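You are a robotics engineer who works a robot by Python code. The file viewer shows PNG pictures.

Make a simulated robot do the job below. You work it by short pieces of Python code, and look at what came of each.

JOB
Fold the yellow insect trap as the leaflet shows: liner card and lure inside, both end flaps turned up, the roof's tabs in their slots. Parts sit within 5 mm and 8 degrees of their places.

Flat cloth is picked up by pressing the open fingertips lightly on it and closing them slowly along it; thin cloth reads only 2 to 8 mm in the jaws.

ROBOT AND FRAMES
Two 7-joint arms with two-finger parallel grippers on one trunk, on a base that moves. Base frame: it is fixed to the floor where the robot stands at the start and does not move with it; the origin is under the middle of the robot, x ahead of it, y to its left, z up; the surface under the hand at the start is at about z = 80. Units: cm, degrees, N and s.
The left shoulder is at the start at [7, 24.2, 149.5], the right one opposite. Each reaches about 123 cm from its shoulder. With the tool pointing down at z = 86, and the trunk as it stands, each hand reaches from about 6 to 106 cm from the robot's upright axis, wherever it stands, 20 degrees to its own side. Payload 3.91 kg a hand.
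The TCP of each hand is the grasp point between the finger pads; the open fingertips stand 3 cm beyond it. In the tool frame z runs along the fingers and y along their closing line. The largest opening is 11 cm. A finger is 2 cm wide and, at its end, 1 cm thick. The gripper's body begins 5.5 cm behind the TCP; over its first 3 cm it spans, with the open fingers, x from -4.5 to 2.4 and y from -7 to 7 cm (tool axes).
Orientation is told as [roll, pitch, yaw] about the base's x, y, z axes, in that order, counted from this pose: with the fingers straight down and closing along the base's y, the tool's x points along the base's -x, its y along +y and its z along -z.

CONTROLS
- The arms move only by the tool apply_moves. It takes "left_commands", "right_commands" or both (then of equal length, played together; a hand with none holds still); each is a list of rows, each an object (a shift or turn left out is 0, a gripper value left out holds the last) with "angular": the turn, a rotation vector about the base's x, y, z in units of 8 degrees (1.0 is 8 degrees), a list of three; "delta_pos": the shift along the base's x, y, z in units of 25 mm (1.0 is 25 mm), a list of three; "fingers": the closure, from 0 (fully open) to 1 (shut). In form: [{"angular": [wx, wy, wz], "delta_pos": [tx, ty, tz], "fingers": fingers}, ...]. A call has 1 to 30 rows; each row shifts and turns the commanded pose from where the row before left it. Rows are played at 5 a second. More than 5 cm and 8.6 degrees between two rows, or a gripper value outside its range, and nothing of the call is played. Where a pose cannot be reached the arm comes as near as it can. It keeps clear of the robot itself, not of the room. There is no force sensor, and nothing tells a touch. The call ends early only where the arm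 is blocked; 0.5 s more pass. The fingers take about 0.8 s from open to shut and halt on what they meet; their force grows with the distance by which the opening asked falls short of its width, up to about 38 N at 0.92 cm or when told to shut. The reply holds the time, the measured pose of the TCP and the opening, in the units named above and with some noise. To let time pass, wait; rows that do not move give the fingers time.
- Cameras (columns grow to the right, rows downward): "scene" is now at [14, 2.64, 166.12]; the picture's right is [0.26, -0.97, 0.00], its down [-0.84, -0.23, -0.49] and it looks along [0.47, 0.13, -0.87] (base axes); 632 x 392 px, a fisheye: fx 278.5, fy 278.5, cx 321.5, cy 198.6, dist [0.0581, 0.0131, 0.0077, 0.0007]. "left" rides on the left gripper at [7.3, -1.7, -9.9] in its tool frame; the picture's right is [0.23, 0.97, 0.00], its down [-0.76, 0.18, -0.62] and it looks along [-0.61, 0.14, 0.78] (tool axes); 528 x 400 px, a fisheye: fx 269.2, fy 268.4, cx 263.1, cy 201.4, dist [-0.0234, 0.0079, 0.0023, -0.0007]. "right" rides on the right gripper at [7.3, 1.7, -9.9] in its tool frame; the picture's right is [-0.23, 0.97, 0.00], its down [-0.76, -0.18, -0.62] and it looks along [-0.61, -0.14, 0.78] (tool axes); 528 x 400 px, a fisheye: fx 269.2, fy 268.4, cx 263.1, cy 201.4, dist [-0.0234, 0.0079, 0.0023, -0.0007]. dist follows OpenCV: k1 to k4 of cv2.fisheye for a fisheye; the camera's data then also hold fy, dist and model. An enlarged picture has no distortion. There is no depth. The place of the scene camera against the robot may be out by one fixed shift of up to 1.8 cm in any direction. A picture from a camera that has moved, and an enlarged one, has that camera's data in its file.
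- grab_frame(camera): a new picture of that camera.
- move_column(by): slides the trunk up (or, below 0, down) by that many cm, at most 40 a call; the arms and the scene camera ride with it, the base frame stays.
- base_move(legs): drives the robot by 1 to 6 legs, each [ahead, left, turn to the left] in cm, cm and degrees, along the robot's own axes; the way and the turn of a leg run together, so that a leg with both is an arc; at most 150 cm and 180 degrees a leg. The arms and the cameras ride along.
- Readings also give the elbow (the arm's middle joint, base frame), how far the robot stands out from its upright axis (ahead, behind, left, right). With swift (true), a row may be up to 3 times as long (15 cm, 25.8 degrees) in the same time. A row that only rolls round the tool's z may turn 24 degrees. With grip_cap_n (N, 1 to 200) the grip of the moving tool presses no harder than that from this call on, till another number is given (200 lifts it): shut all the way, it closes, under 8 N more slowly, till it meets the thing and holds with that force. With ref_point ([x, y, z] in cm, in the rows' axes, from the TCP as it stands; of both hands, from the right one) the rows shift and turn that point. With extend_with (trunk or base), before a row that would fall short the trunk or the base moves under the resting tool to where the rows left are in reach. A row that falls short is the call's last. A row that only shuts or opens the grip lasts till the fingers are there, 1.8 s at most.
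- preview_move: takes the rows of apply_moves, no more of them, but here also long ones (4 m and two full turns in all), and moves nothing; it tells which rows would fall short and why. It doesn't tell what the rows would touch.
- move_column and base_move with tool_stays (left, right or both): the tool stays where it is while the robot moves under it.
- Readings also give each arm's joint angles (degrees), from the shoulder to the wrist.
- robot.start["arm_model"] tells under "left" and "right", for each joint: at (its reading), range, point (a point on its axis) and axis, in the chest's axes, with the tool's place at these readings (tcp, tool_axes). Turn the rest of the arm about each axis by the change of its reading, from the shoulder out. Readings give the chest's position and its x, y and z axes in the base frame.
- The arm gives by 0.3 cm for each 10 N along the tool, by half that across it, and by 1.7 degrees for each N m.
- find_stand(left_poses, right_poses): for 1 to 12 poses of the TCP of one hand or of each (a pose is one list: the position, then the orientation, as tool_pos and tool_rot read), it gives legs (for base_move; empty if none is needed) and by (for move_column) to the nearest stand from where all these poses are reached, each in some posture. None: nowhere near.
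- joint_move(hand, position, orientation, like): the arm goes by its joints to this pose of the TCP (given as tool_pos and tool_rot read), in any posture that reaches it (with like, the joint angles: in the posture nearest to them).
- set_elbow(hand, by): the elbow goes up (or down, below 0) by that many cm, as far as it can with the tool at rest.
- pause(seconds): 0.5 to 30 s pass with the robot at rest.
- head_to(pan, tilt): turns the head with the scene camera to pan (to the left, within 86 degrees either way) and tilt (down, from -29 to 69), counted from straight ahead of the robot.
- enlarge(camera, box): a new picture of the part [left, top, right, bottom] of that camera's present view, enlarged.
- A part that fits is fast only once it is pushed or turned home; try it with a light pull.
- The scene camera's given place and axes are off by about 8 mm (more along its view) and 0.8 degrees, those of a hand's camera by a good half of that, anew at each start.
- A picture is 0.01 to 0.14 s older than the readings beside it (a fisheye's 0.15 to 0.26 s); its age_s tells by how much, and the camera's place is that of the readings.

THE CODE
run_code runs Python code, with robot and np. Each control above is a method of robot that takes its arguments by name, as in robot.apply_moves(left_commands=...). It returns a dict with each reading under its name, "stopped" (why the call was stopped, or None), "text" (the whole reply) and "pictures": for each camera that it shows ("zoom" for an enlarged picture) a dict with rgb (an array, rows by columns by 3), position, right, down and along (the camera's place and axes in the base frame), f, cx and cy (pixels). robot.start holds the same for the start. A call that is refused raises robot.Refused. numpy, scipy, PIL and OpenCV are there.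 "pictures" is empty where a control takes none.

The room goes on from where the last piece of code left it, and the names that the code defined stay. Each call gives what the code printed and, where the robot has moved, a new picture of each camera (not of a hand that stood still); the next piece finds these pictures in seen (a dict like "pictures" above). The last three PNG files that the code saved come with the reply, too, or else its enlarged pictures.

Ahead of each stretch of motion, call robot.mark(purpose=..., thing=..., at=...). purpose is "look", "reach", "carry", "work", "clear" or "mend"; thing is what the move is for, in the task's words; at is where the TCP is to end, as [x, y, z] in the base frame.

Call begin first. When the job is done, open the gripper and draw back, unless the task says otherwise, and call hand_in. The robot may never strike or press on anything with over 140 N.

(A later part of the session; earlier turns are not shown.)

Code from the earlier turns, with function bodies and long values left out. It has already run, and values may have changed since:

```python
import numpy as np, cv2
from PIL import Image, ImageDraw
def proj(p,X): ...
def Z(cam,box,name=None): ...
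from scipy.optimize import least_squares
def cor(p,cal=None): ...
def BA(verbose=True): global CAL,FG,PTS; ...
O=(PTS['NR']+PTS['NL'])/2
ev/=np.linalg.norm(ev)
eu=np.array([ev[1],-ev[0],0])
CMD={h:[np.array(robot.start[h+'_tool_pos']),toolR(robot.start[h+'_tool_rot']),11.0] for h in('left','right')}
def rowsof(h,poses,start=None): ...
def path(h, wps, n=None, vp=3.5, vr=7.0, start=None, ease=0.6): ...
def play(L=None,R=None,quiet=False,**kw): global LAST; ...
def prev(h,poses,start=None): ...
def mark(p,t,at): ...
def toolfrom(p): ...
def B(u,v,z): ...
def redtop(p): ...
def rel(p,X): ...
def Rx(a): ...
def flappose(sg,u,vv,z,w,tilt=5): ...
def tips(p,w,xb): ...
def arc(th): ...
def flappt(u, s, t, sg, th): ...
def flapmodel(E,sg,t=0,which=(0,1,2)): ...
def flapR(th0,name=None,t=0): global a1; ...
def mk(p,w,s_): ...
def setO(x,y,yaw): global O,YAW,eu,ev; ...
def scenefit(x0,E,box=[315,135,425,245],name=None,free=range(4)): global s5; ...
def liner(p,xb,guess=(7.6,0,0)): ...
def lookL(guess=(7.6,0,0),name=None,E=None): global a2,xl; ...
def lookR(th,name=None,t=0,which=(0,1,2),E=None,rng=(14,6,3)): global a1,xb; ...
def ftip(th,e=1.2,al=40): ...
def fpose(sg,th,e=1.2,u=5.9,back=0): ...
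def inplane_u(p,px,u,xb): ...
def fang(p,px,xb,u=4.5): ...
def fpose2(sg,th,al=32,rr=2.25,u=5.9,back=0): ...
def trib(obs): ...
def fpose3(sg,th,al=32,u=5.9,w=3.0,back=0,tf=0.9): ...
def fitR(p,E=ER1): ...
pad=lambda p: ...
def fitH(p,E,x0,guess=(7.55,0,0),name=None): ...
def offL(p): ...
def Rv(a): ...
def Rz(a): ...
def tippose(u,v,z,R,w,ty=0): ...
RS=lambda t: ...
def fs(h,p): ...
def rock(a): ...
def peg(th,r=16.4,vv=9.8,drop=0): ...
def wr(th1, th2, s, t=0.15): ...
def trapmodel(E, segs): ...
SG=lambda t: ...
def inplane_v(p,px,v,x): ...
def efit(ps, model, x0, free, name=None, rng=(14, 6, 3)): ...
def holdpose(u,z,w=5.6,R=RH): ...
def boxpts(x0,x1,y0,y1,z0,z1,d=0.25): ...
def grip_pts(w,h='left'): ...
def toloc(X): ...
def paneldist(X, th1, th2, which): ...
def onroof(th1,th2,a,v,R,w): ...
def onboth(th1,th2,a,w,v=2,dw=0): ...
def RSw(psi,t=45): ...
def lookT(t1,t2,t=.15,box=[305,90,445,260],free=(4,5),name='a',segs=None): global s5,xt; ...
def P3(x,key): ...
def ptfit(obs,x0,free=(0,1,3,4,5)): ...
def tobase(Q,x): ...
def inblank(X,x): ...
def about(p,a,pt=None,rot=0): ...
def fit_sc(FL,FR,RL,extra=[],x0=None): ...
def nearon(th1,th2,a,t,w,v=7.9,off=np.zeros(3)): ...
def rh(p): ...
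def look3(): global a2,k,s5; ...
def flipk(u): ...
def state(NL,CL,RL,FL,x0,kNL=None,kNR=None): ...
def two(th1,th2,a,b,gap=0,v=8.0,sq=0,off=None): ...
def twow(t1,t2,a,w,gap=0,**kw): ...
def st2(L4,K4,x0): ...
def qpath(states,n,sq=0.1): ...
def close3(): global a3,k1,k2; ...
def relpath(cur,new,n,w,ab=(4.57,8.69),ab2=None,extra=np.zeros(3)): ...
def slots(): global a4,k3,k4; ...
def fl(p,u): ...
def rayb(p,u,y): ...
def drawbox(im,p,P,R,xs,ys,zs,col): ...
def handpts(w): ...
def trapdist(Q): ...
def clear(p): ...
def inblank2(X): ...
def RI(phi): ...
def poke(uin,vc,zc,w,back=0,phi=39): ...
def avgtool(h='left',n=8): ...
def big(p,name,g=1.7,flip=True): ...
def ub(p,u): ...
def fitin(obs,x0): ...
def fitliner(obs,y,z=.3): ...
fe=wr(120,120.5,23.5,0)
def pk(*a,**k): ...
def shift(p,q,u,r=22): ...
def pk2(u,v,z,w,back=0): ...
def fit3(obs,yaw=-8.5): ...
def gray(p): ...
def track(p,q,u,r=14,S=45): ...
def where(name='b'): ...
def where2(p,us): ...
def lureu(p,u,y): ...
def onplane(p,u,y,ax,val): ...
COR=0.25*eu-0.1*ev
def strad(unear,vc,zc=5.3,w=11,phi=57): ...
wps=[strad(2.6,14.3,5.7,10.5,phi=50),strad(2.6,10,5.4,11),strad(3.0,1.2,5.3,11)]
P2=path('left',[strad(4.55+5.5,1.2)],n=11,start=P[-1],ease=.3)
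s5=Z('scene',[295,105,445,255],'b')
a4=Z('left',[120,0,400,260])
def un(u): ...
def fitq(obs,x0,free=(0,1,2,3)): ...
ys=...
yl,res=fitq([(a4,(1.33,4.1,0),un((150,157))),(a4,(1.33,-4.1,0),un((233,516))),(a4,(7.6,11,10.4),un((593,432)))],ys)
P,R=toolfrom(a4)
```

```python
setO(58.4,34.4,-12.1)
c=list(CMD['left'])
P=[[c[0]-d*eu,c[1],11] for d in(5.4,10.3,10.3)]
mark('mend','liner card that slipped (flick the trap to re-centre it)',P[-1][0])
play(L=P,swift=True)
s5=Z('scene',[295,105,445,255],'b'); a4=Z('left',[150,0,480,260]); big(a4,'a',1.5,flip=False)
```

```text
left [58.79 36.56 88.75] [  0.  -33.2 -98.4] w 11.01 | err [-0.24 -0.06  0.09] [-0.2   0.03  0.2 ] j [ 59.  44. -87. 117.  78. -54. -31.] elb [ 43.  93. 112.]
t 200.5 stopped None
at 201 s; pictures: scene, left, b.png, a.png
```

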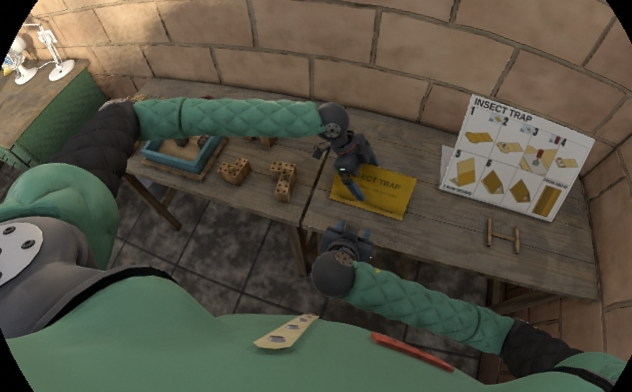

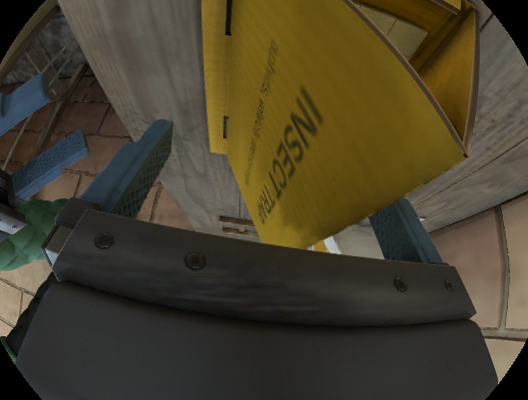

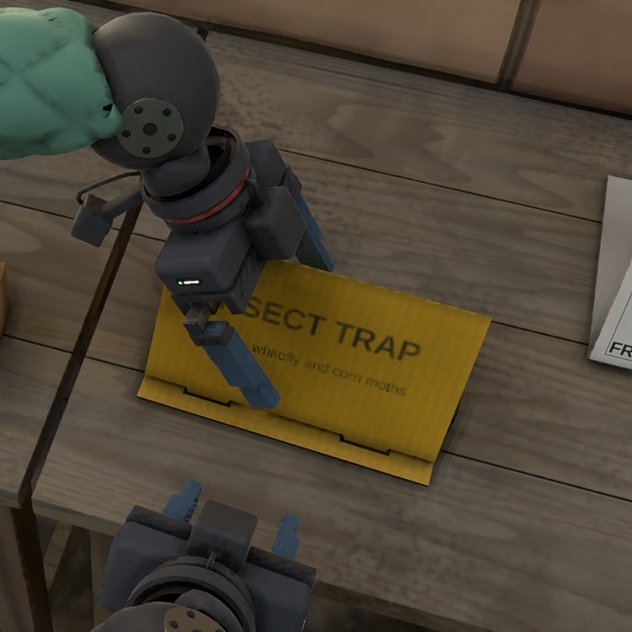

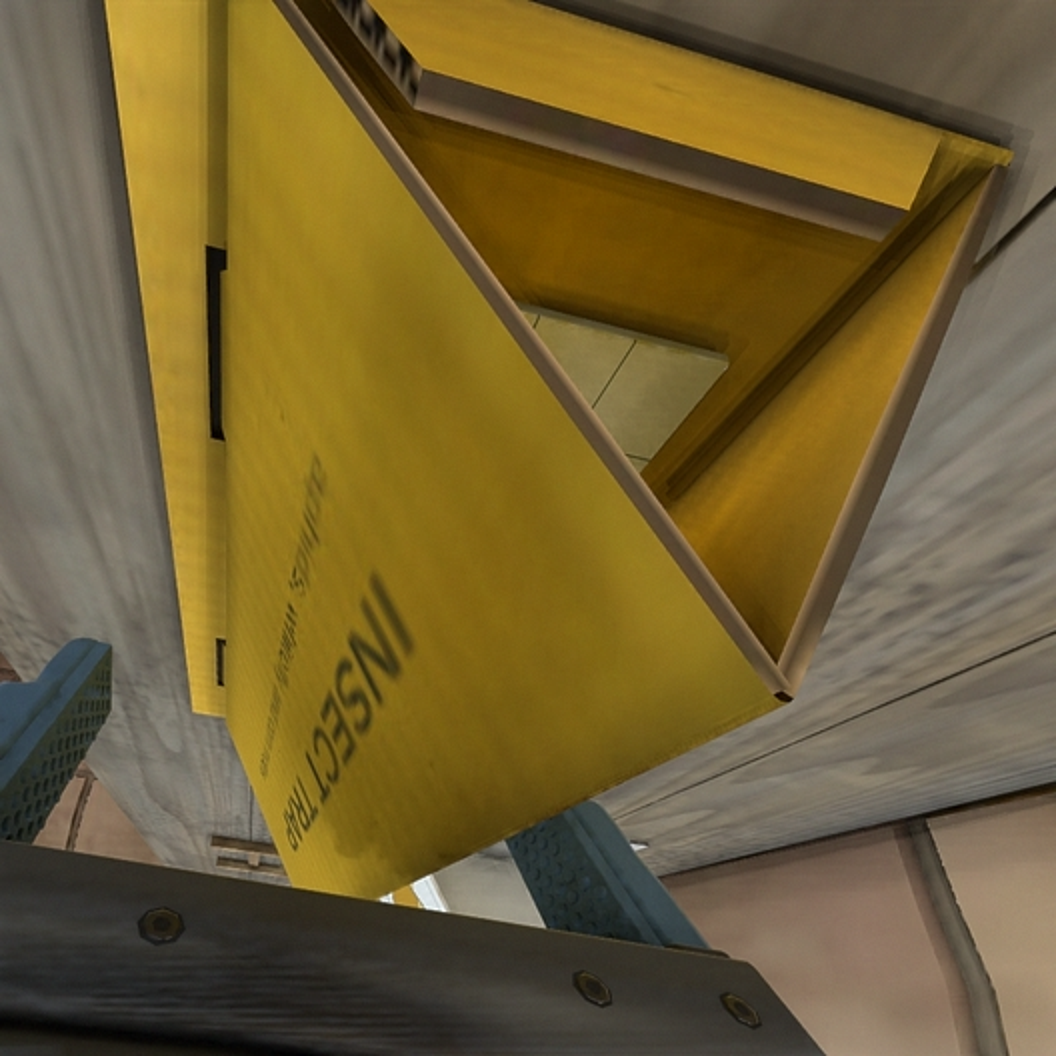

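```python
ys,res=fitq([(s5,(0,11,0),(137,395)),(s5,(0,-11,0),(428,485)),(s5,(7.6,-11,10.4),(491,319))],[53.5,35,80.3,-7,120,120.5],(0,1,3)); print('scene',ys,res)
ob=[(a4,(1.33,7.9,0),un((206,246))),(a4,(1.33,4.1,0),un((211,437))),(a4,(1.33,-4.1,0),un((217,639))),(a4,(0,-11,0),un((190,712))),(a4,(7.6,11,10.4),un((783,697))),(a4,(13.6,11,-.15),un((1006,157))),(a4,(10.68,11.15,3.02),un((909,211))),(a4,(4.48,11.15,3.02),un((423,70)))]
for fr in[(0,1,2,3),(0,1,2,3,6,7)]:
    yl,res=fitq(ob,np.r_[ys,0,0],fr); print('left',yl,res)
    for nm,u in[('(4,8)',(728,362)),('(2,8)',(636,340)),('(0,8)',(540,315)),('(2,~6.5)',(593,407)),('(4,6)',(650,461))]:
        o,d=rayb(a4,un(u),yl); print(nm,o+d*(0.28-o[2])/d[2])
```

```text
scene [ 53.17  34.04  80.3   -4.52 120.   120.5 ] [-0.3 -0.   0.3 -0.7 -0.   0.8]
left [ 53.15  34.34  80.28  -4.83 120.   120.5    0.     0.  ] [-0.9 -3.  -0.6  2.  -0.8  0.   1.5  1.3 -0.9 -1.4  2.7  1.4  0.1  1.  -0.   0.8]
(4,8) [11.73  8.18  0.28]
(2,8) [9.79 8.16 0.28]
(0,8) [7.81 8.17 0.28]
(2,~6.5) [9.8  6.93 0.28]
(4,6) [11.8   6.15  0.28]
left [ 53.13  34.34  80.27  -4.84 120.   120.5    0.22   0.45] [-1.3 -3.  -0.8  1.8 -0.9 -0.4  1.4  0.8  0.2 -0.9  1.5  0.  -0.7  0.7  0.3  1.6]
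(4,8) [11.79  8.15  0.28]
(2,8) [9.83 8.14 0.28]
(0,8) [7.84 8.15 0.28]
(2,~6.5) [9.84 6.9  0.28]
(4,6) [11.86  6.1   0.28]
at 201 s; pictures: none, as the robot has not moved
```

```python
setO(53.15,34.3,-4.75)
wps=[strad(1.7,4.5,5.4,11),strad(2.3,12.0,5.7,11,phi=52),strad(4.2,14.2,6.3,11,phi=40)]
P=path('left',wps,n=11)
for p in P:
    cl=clear([p[0]-COR,p[1],p[2]]); print(inblank2(p[0]).round(1),{n:float(v[:3].min()) for n,v in cl.items()},cl['cam'][3])
assert all(min(v[:3].min() for v in clear([p[0]-COR,p[1],p[2]]).values())>0.1 for p in P)
mark('clear','insect trap',P[-1][0])
play(L=P)
b1=Z('left',[150,20,380,230]); big(b1,'a',1.5)
b2=Z('left',[210,70,320,165]); big(b2,'b',1.9)
```

```text
[6.3 3.4 8.4] {'near': 3.59, 'far': 0.79, 'body': 1.44, 'cam': 3.89} 11.12
[7.1 4.4 8.4] {'near': 2.88, 'far': 1.53, 'body': 1.48, 'cam': 4.56} 11.17
[7.6 5.8 8.5] {'near': 2.5, 'far': 1.97, 'body': 1.49, 'cam': 5.71} 11.12
[7.7 7.7 8.5] {'near': 2.39, 'far': 2.15, 'body': 2.23, 'cam': 7.46} 10.9
[7.8 9.9 8.6] {'near': 2.38, 'far': 2.23, 'body': 3.51, 'cam': 9.59} 10.67
[ 7.9 11.9  8.6] {'near': 2.34, 'far': 2.34, 'body': 4.76, 'cam': 11.59} 10.44
[ 8.1 13.3  8.7] {'near': 2.48, 'far': 2.91, 'body': 5.75, 'cam': 13.04} 10.06
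[ 8.6 14.3  8.8] {'near': 2.55, 'far': 3.69, 'body': 6.68, 'cam': 14.17} 9.32
[ 9.1 15.   8.9] {'near': 2.54, 'far': 4.46, 'body': 7.47, 'cam': 15.02} 8.68
[ 9.6 15.5  8.9] {'near': 2.53, 'far': 5.08, 'body': 8.04, 'cam': 15.56} 8.18
[ 9.9 15.7  9. ] {'near': 2.51, 'far': 5.47, 'body': 8.37, 'cam': 15.84} 7.85
left [64.26 49.13 89.24] [  0.2 -50.2 -94.9] w 11.01 | err [-0.1  -0.03 -0.05] [-0.21 -0.11  0.  ] j [ 51.  56. -77. 110. 107. -46. -63.] elb [ 34. 101. 113.]
t 203.2 stopped None
at 203 s; pictures: scene, left, a.png, b.png
```

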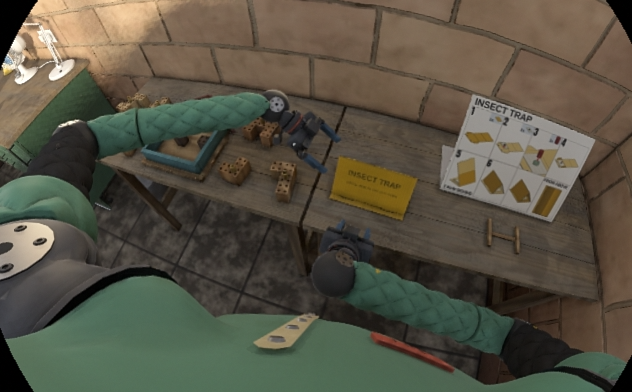

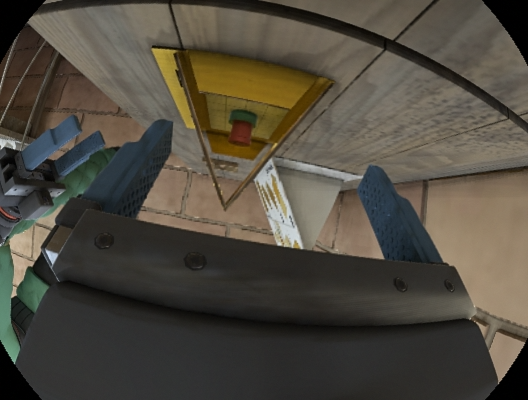

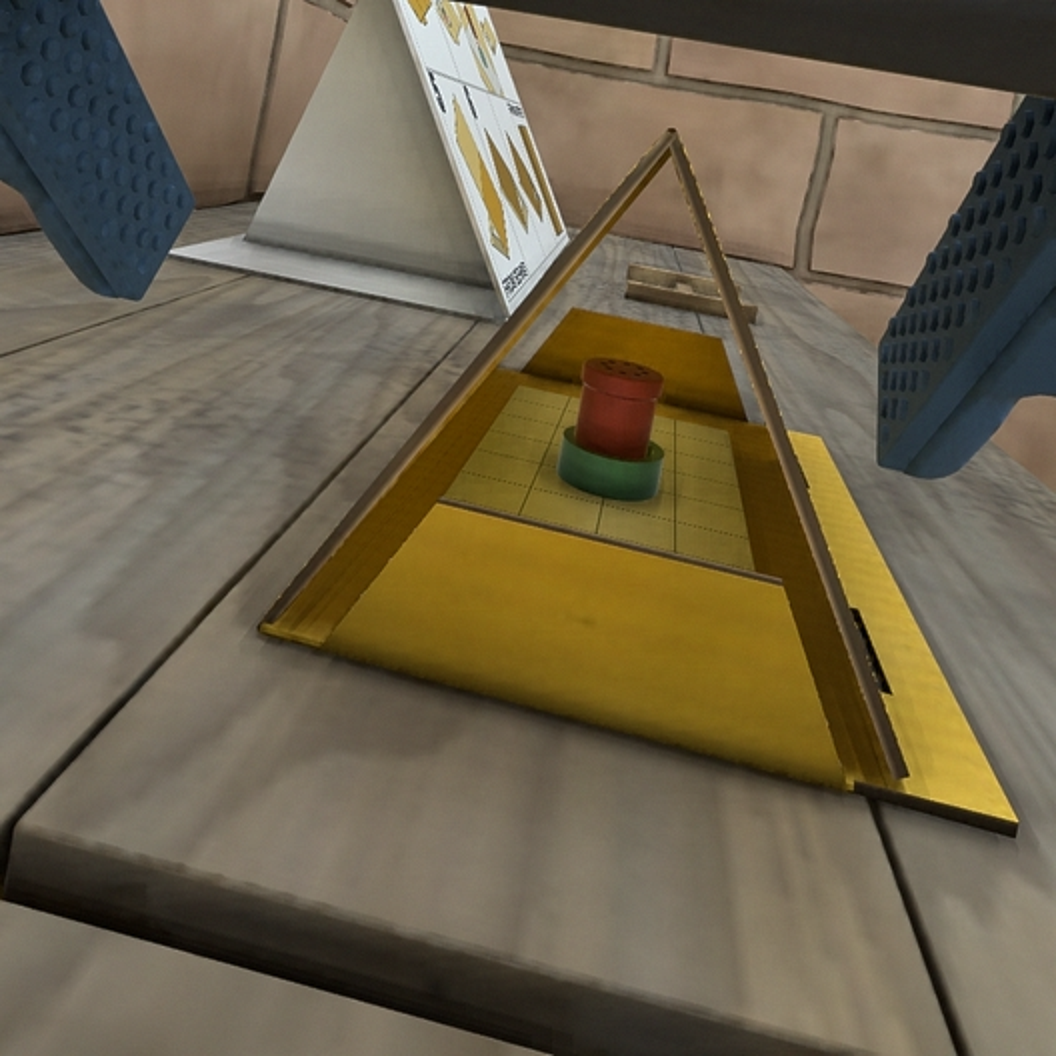

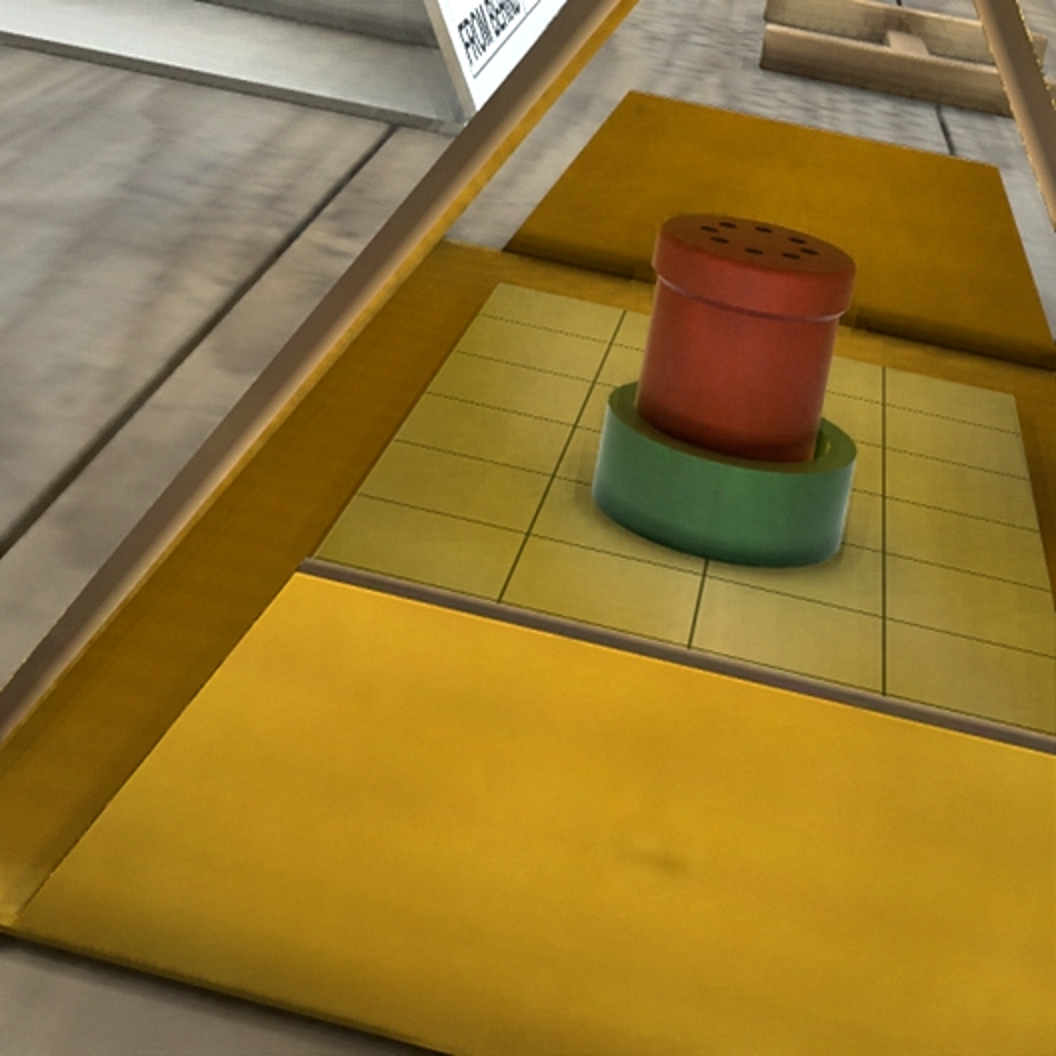

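```python
obs=[(b1,(0,11,0),(1019,822)),(b1,(0,11,-.3),(1016,837)),(b1,(13.6,11,-.15),(262,628)),(b1,(fe[0],11,fe[1]),(902,779)),(b1,(7.6,11,10.4),(673,128)),(b1,(0,-11,0),(820,435)),(b1,(1.33,7.9,0),(892,694)),(b1,(1.33,4.1,0),(858,609))]
yi,res=fitin(obs,[53.15,34.3,80.3,-4.8,0,0]); print(yi,res)
lo=[(b2,(4,-8),(499,283)),(b2,(-4,-8),(1014,394)),(b2,(2,-8),(624,311)),(b2,(-2,-8),(884,368)),(b2,(2,2),(530,533)),(b2,(-2,2),(884,615)),(b2,(0,2),(704,574)),(b2,(4,2),(357,493))]
for z in(.25,.3): print(z,fitliner(lo,yi,z))
for nm,p,u,ax,val in[('L flap top far',b1,(439,503),2,3.02),('L flap top near',b1,(784,587),2,3.02),('L far@v',b1,(439,503),1,11.15),('L near@v',b1,(784,587),1,11.15),('R flap top far',b2,(631,91),1,-10.85),('R flap top near',b2,(998,166),1,-10.85),('R flap foot far',b2,(503,250),1,-10.85),('R foot near',b1,(748,422),1,-10.85),('wall foot R',b2,(440,239),1,-11),
    ('ring left',b2,(594,488),1,0.1),('ring right',b2,(843,541),1,0.1),('lure left',b2,(638,400),1,0.1),('lure right',b2,(816,437),1,0.1),('cap left',b2,(656,245),1,0.1),('cap right',b2,(855,283),1,0.1)]:
    print(nm,onplane(p,u,yi,ax,val))
```

```text
[ 53.12  34.26  80.21  -4.89 120.   120.5    0.27   0.27] [ 0.3  0.6  0.5 -0.6  1.7 -0.6  0.3  1.4 -1.1 -0.9 -0.6 -0.5 -1.2 -0.8 -0.4  1.1  0.2  0.2]
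0.25 (array([ 7.87, -0.05,  0.3 ]), array([-0.7, -0.4,  0.1,  0.3, -0.9,  0.2,  0.8,  1.4,  0.5, -0.5,  0.5,  0.1, -0.1, -0. , -0.4, -1. ]))
0.3 (array([7.86, 0.08, 0.33]), array([-0.3,  0.1, -0.5,  0.7, -0.7,  0.7,  0.5,  1.7,  0.7, -0.5, -0.2, -0.1, -0.3, -0.1,  0.3, -0.9]))
L flap top far [10.59 11.1   3.02]
L flap top near [ 4.42 11.19  3.02]
L far@v [10.58 11.15  3.04]
L near@v [ 4.42 11.15  3.  ]
R flap top far [ 10.65 -10.85   3.13]
R flap top near [  4.53 -10.85   3.11]
R flap foot far [ 12.32 -10.85   0.06]
R foot near [  2.9  -10.85  -0.02]
wall foot R [ 13.43 -11.    -0.02]
ring left [9.36 0.1  0.27]
ring right [6.35 0.1  0.31]
lure left [9.02 0.1  1.43]
lure right [6.88 0.1  1.46]
cap left [9.13 0.1  3.31]
cap right [6.75 0.1  3.35]
at 203 s; pictures: none, as the robot has not moved
```

```python
l3=Z('scene',[518,150,550,174]); im=np.clip(l3['rgb']*1.5,0,255).astype(np.uint8); Image.fromarray(im).resize((1264,1264),Image.BICUBIC).save('a.png'); print(l3['rgb'].shape)
k=Z('right',[140,60,440,230]); Image.fromarray(k['rgb'][::-1,::-1]).save('c.png')
```

```text
(632, 632, 3)
at 203 s; pictures: a.png, c.png
```

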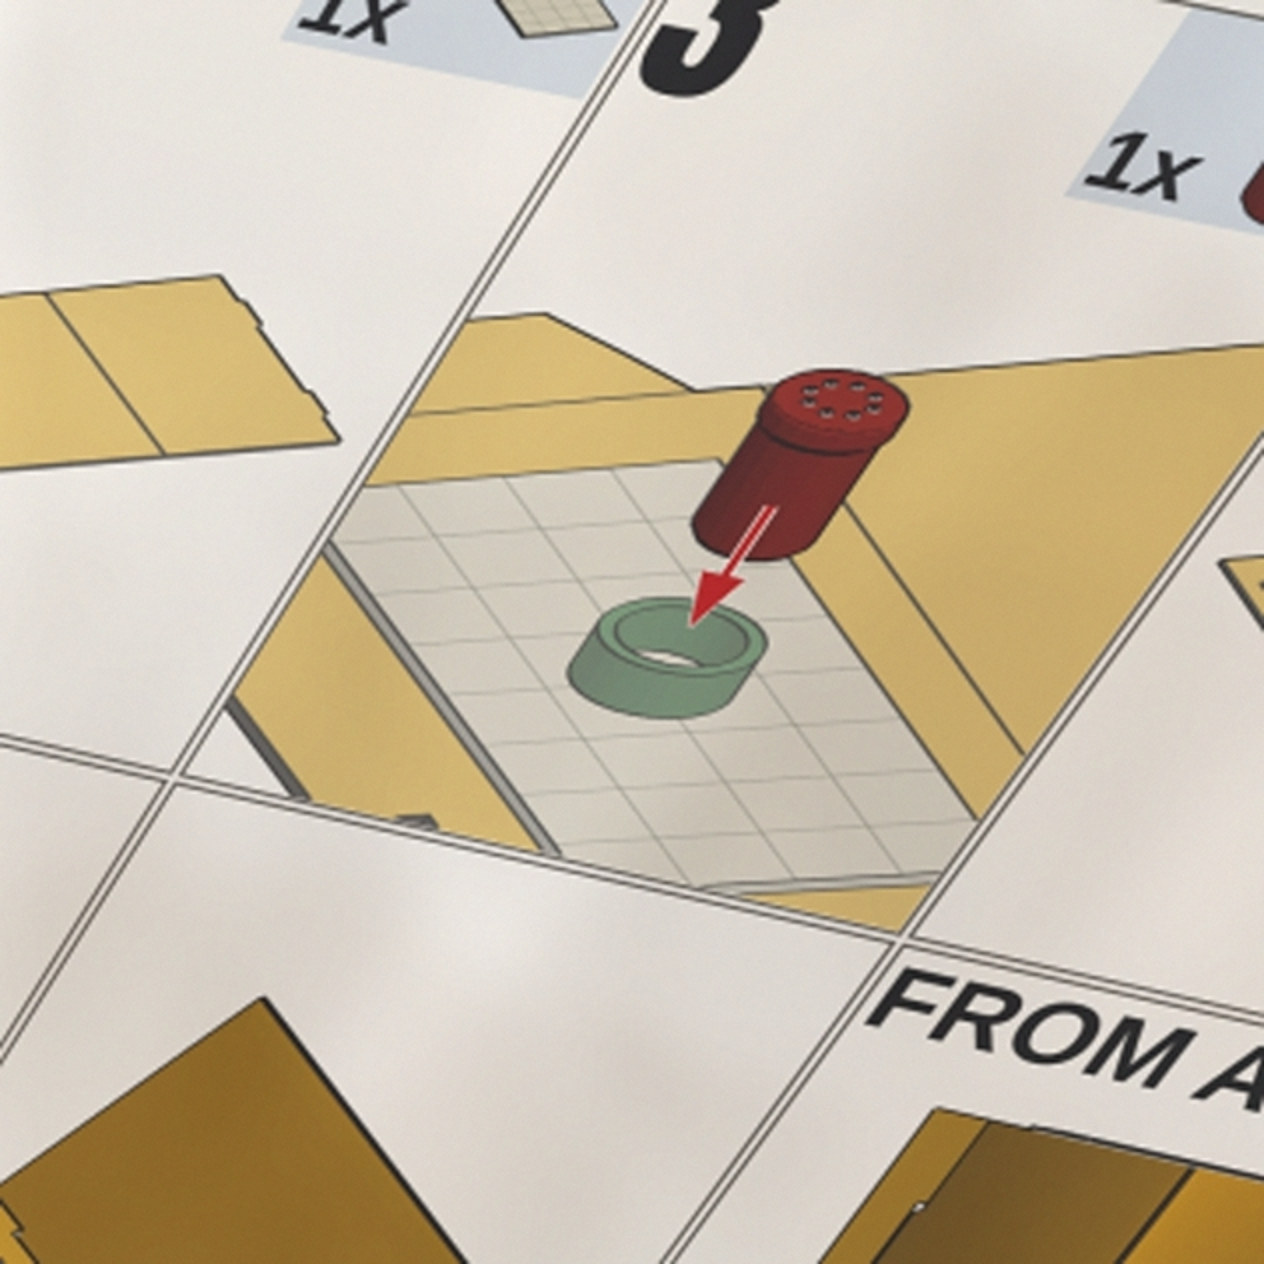

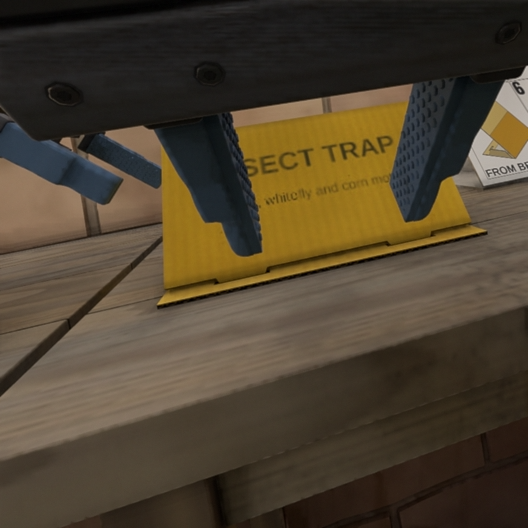

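```python
G=np.array([(4,8),(2,8),(0,8),(-2,8),(2,-8),(0,-8),(-2,-8)],float); U=np.array([(718,459),(611,468),(505,476),(400,484),(901,873),(797,878),(691,884)],float)
H,_=cv2.findHomography(U,G)
def m(u,dz=0): q=H@np.r_[np.array(u)+dz*np.array([24,-37]),1]; return q[:2]/q[2]
for nm,u,dz in[('liner near top',(330,540),0),('liner near top',(560,853),0),('liner near bottom',(323,552),.3),('liner near bottom',(541,852),.3),('liner far',(977,818),0),('crease',(847,504),.3),('crease',(1024,754),.3),('crease end',(762,387),.3),('floor edge',(233,696),.3),('floor edge',(307,797),.3),('flap foot',(693,390),.3),('flap top',(546,313),.3),('slot',(398,818),.3),('slot',(430,815),.3)]:
    print(nm,m(u,dz))
```

```text
liner near top [-4.04  6.11]
liner near top [-4.03 -6.51]
liner near bottom [-4.04  6.08]
liner near bottom [-4.09 -6.  ]
liner far [ 4.06 -6.04]
crease [5.96 6.4 ]
crease [ 5.96 -3.31]
crease end [ 5.92 10.86]
floor edge [-7.73  0.82]
floor edge [-7.75 -3.31]
flap foot [ 4.68 10.96]
flap top [ 3.08 14.16]
slot [-6.31 -4.34]
slot [-5.67 -4.3 ]
at 203 s; pictures: none, as the robot has not moved
```

```python
cl=CMD['left']; cr=CMD['right']
PL=path('left',[[cl[0]+np.array([-1,2,6]),None,11],[cl[0]+np.array([-5,5,15]),Rx(12)@cl[1],11]],n=9)
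PR=path('right',[[cr[0]+np.array([-2,-16,5]),None,11]],n=9)
r=robot.preview_move(left_commands=rowsof('left',PL),right_commands=rowsof('right',PR)); print(r['text'])
print(inblank2(PR[-1][0]+PR[-1][1]@np.array([7.3,1.7,-9.9])))
if 'every row is in reach' in r['text']:
    mark('clear','insect trap',PL[-1][0])
    play(L=PL,R=PR)
    k=Z('right',[180,60,400,230]); big(k,'a',1.5); s5=Z('scene',[315,140,435,235],'b')
```

```text
right hand would fall short: row 7, 8, 9 (row 7: joint 4 at its end (1 is at the shoulder); short by 1.5 cm and 0.0 degrees; the last pose is in reach with the trunk moved by 5.0 cm; with extend_with the robot looks for a place from which the rows are in reach)
[-23.98 -13.32  12.4 ]
at 203 s; pictures: scene
```

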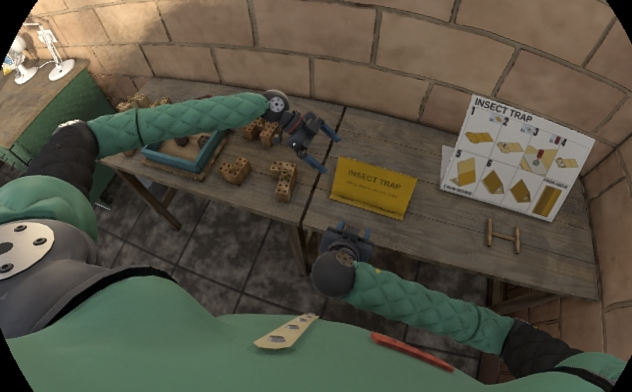

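```python
for d,a in[([-1,-15,1.5],0),([0,-15,2],8),([1,-15,2],10)]:
    PR=path('right',[[cr[0]+np.array(d),Rv(a)@cr[1],11]],n=9)
    r=robot.preview_move(left_commands=rowsof('left',PL),right_commands=rowsof('right',PR)); print(d,a,r['text'][:200],inblank2(PR[-1][0]+PR[-1][1]@np.array([7.3,1.7,-9.9])))
    if 'every row is in reach' in r['text']: break
if 'every row is in reach' in r['text']:
    mark('clear','insect trap',PL[-1][0])
    play(L=PL,R=PR)
    k=Z('right',[180,60,400,230]); big(k,'a',1.5); s5=Z('scene',[315,140,435,235],'b')
```

```text
[-1, -15, 1.5] 0 every row is in reach [-23.07 -12.24   8.9 ]
left [ 59.16  54.23 104.44] [  0.1 -38.2 -94.9] w 11.01 | err [-0.2   0.07  0.15] [-0.21 -0.06 -0.09] j [ 64.  66. -76. 125. 101. -58. -45.] elb [ 30. 106. 123.]
right [41.15 21.09 88.37] [ -0.2 -50.2  -6.1] w 11.0 | err [-0.01  0.11 -0.06] [-0.15 -0.18  0.05] j [ 15.  45. -74. 143. -24. -97.  81.] elb [ 19. -26.  95.]
t 205.3 stopped None
at 205 s; pictures: scene, right, left, a.png, b.png
```

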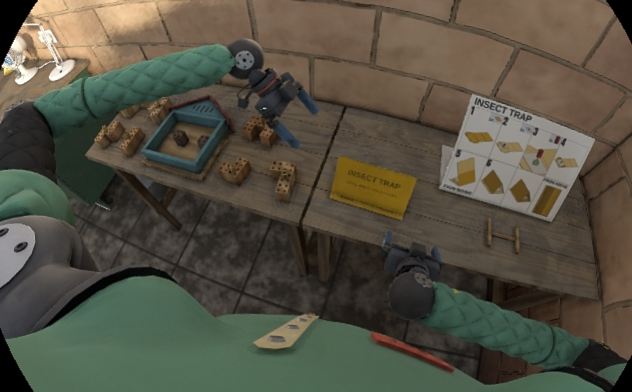

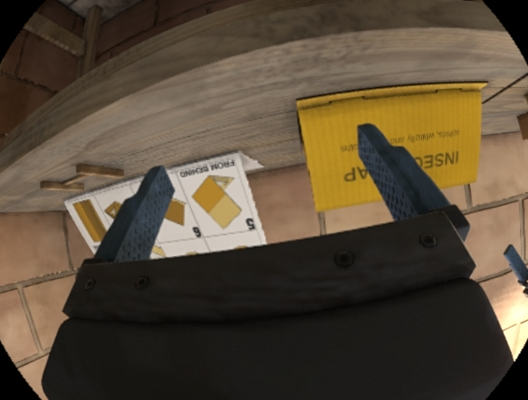

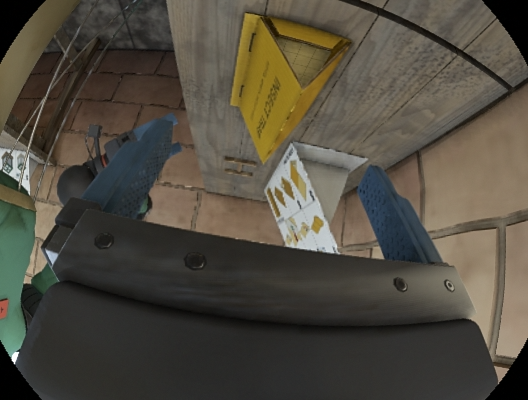

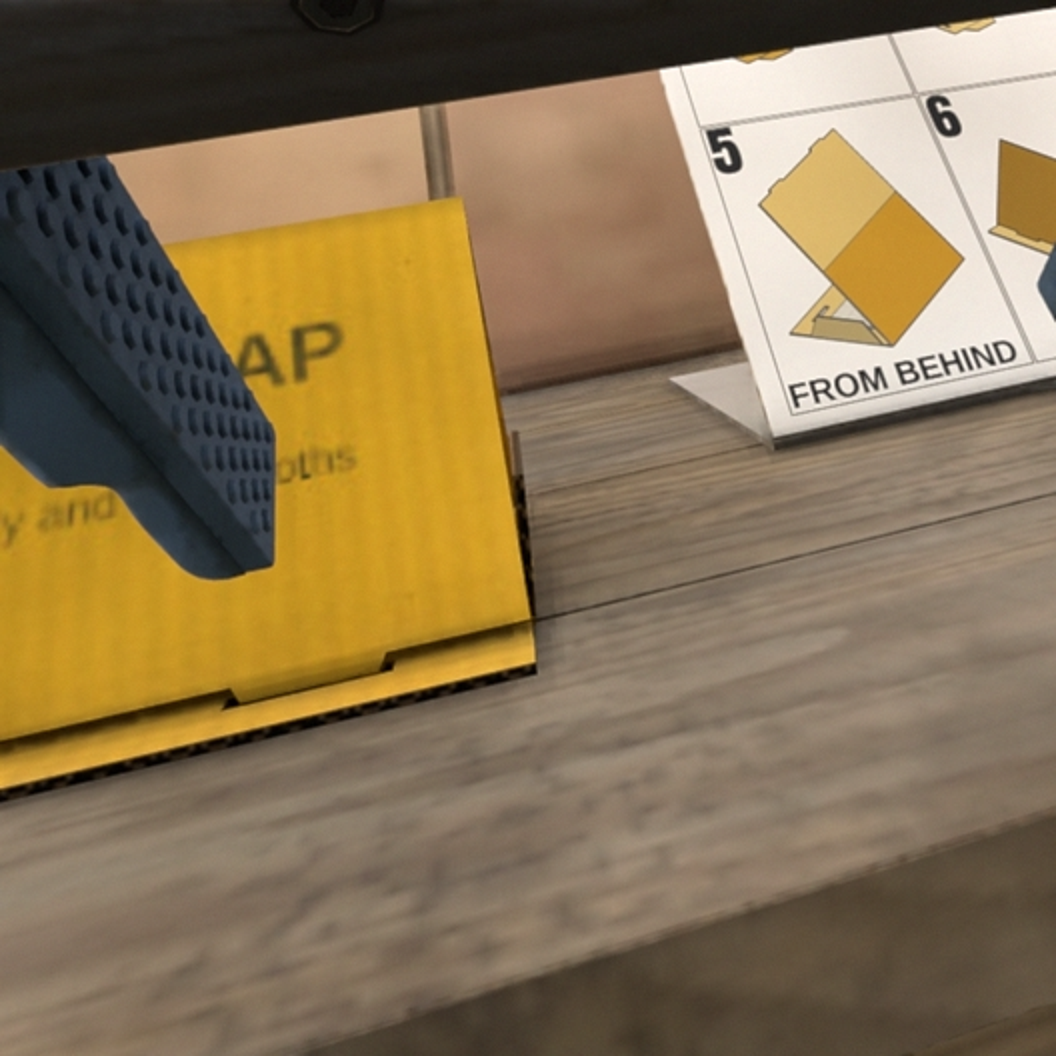

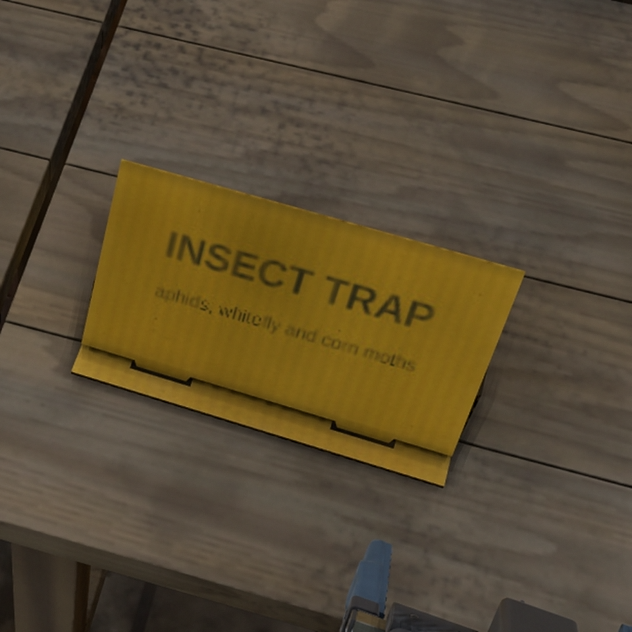

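```python
k7=Z('right',[278,90,328,160]); big(k7,'a',1.6)
yr,res=fitq([(k,(0,-11,0),ub(k,(536,662))),(k,(7.6,-11,10.4),ub(k,(461,197))),(k,(1.33,-7.9,0),ub(k,(394,669))),(k,(1.33,-4.1,0),ub(k,(226,708))),(k,(2.0-.2,-11,.3),ub(k,(531,617)))],[53.15,34.3,80.2,-4.8,120,120.5,0,0],(0,1,2,3)); print(yr,res)
for nm,u,uu in[('top near outer',(523,475),4.5),('top far outer',(519,432),10.7),('foot outer',(538,612),2.9)]:
    print(nm,onplane(k,u,yr,0,uu))
b8=Z('left',[225,5,360,170]); big(b8,'b',1.5)
```

```text
[ 53.62  33.85  80.03  -4.75 120.   120.5    0.     0.  ] [ 0.1  1.  -1.1 -1.1 -1.6  0.3  2.  -0.4  0.2  0. ]
top near outer [  4.5  -11.36   3.01]
top far outer [ 10.7  -11.41   2.94]
foot outer [  2.9  -11.17  -0.02]
at 205 s; pictures: a.png, b.png
```

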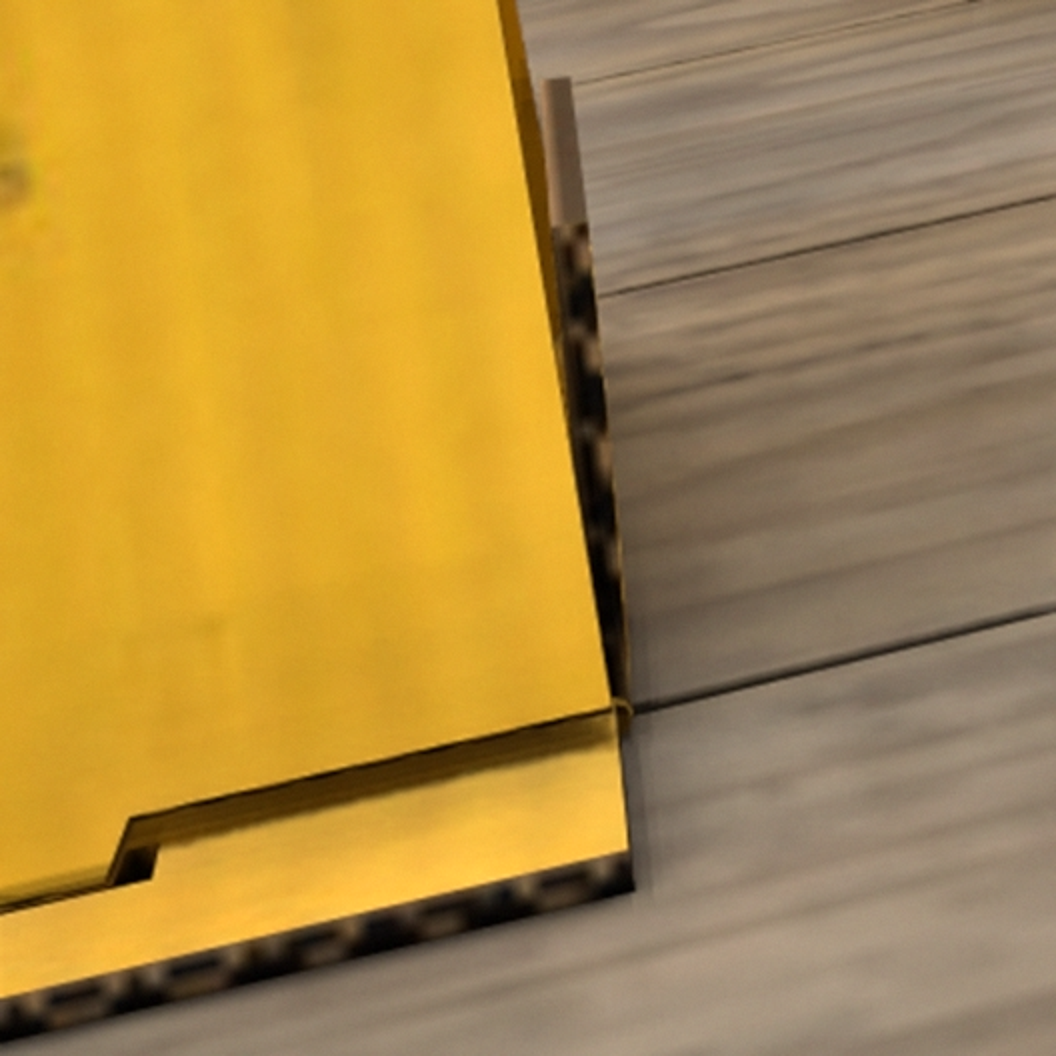

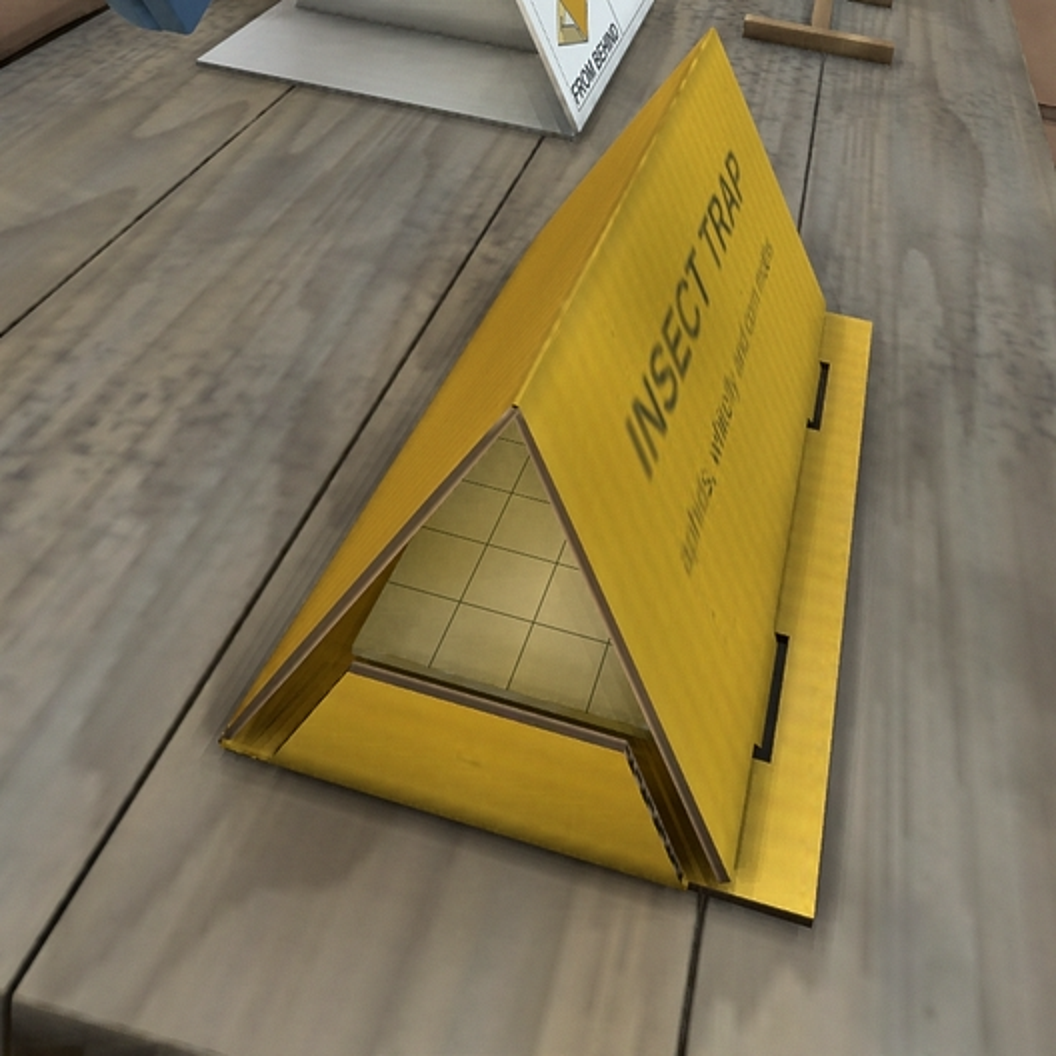

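```python
obs=[(b8,(0,11,0),(813,919)),(b8,(13.6,11,-.15),(222,743)),(b8,(fe[0],11,fe[1]),(725,882)),(b8,(7.6,11,10.4),(516,404)),(b8,(7.6,-11,10.4),(712,27)),(b8,(0,-11,0),(872,321)),(b8,(1.33,7.9,0),(770,762)),(b8,(1.33,4.1,0),(790,636)),(b8,(1.33,-7.9,0),(829,363)),(b8,(1.33,-4.1,0),(819,430))]
yi,res=fitin(obs,[53.15,34.3,80.3,-4.8,0,0]); print(yi,res)
print(fitliner([(b8,(0,6),(533,622)),(b8,(2,6),(460,601)),(b8,(-2,6),(610,642)),(b8,(0,4),(557,565)),(b8,(2,4),(487,545)),(b8,(2,2),(512,493))],yi,.28))
for u in[(349,671),(624,752)]: print(onplane(b8,u,yi,2,3.03))
```

```text
[ 52.88  34.52  80.39  -4.94 120.   120.5    0.49   0.62] [ 0.   1.1  1.4 -0.6  0.3  0.4 -0.5 -0.5 -0.9 -0.8  0.2  0.  -0.3 -1.1  0.   1.3 -0.4  0.6 -0.3 -0.5  0.3  0.4]
(array([7.81, 0.12, 0.04]), array([-0.4, -0.1, -0.1, -0.5,  0.6, -0.3, -0.1,  0.9, -0.2,  0.2,  0.1, -0.2]))
[10.6  11.15  3.03]
[ 4.44 11.2   3.03]
at 205 s; pictures: none, as the robot has not moved
```

Request:
hand_in()

```text
Handed in.
```

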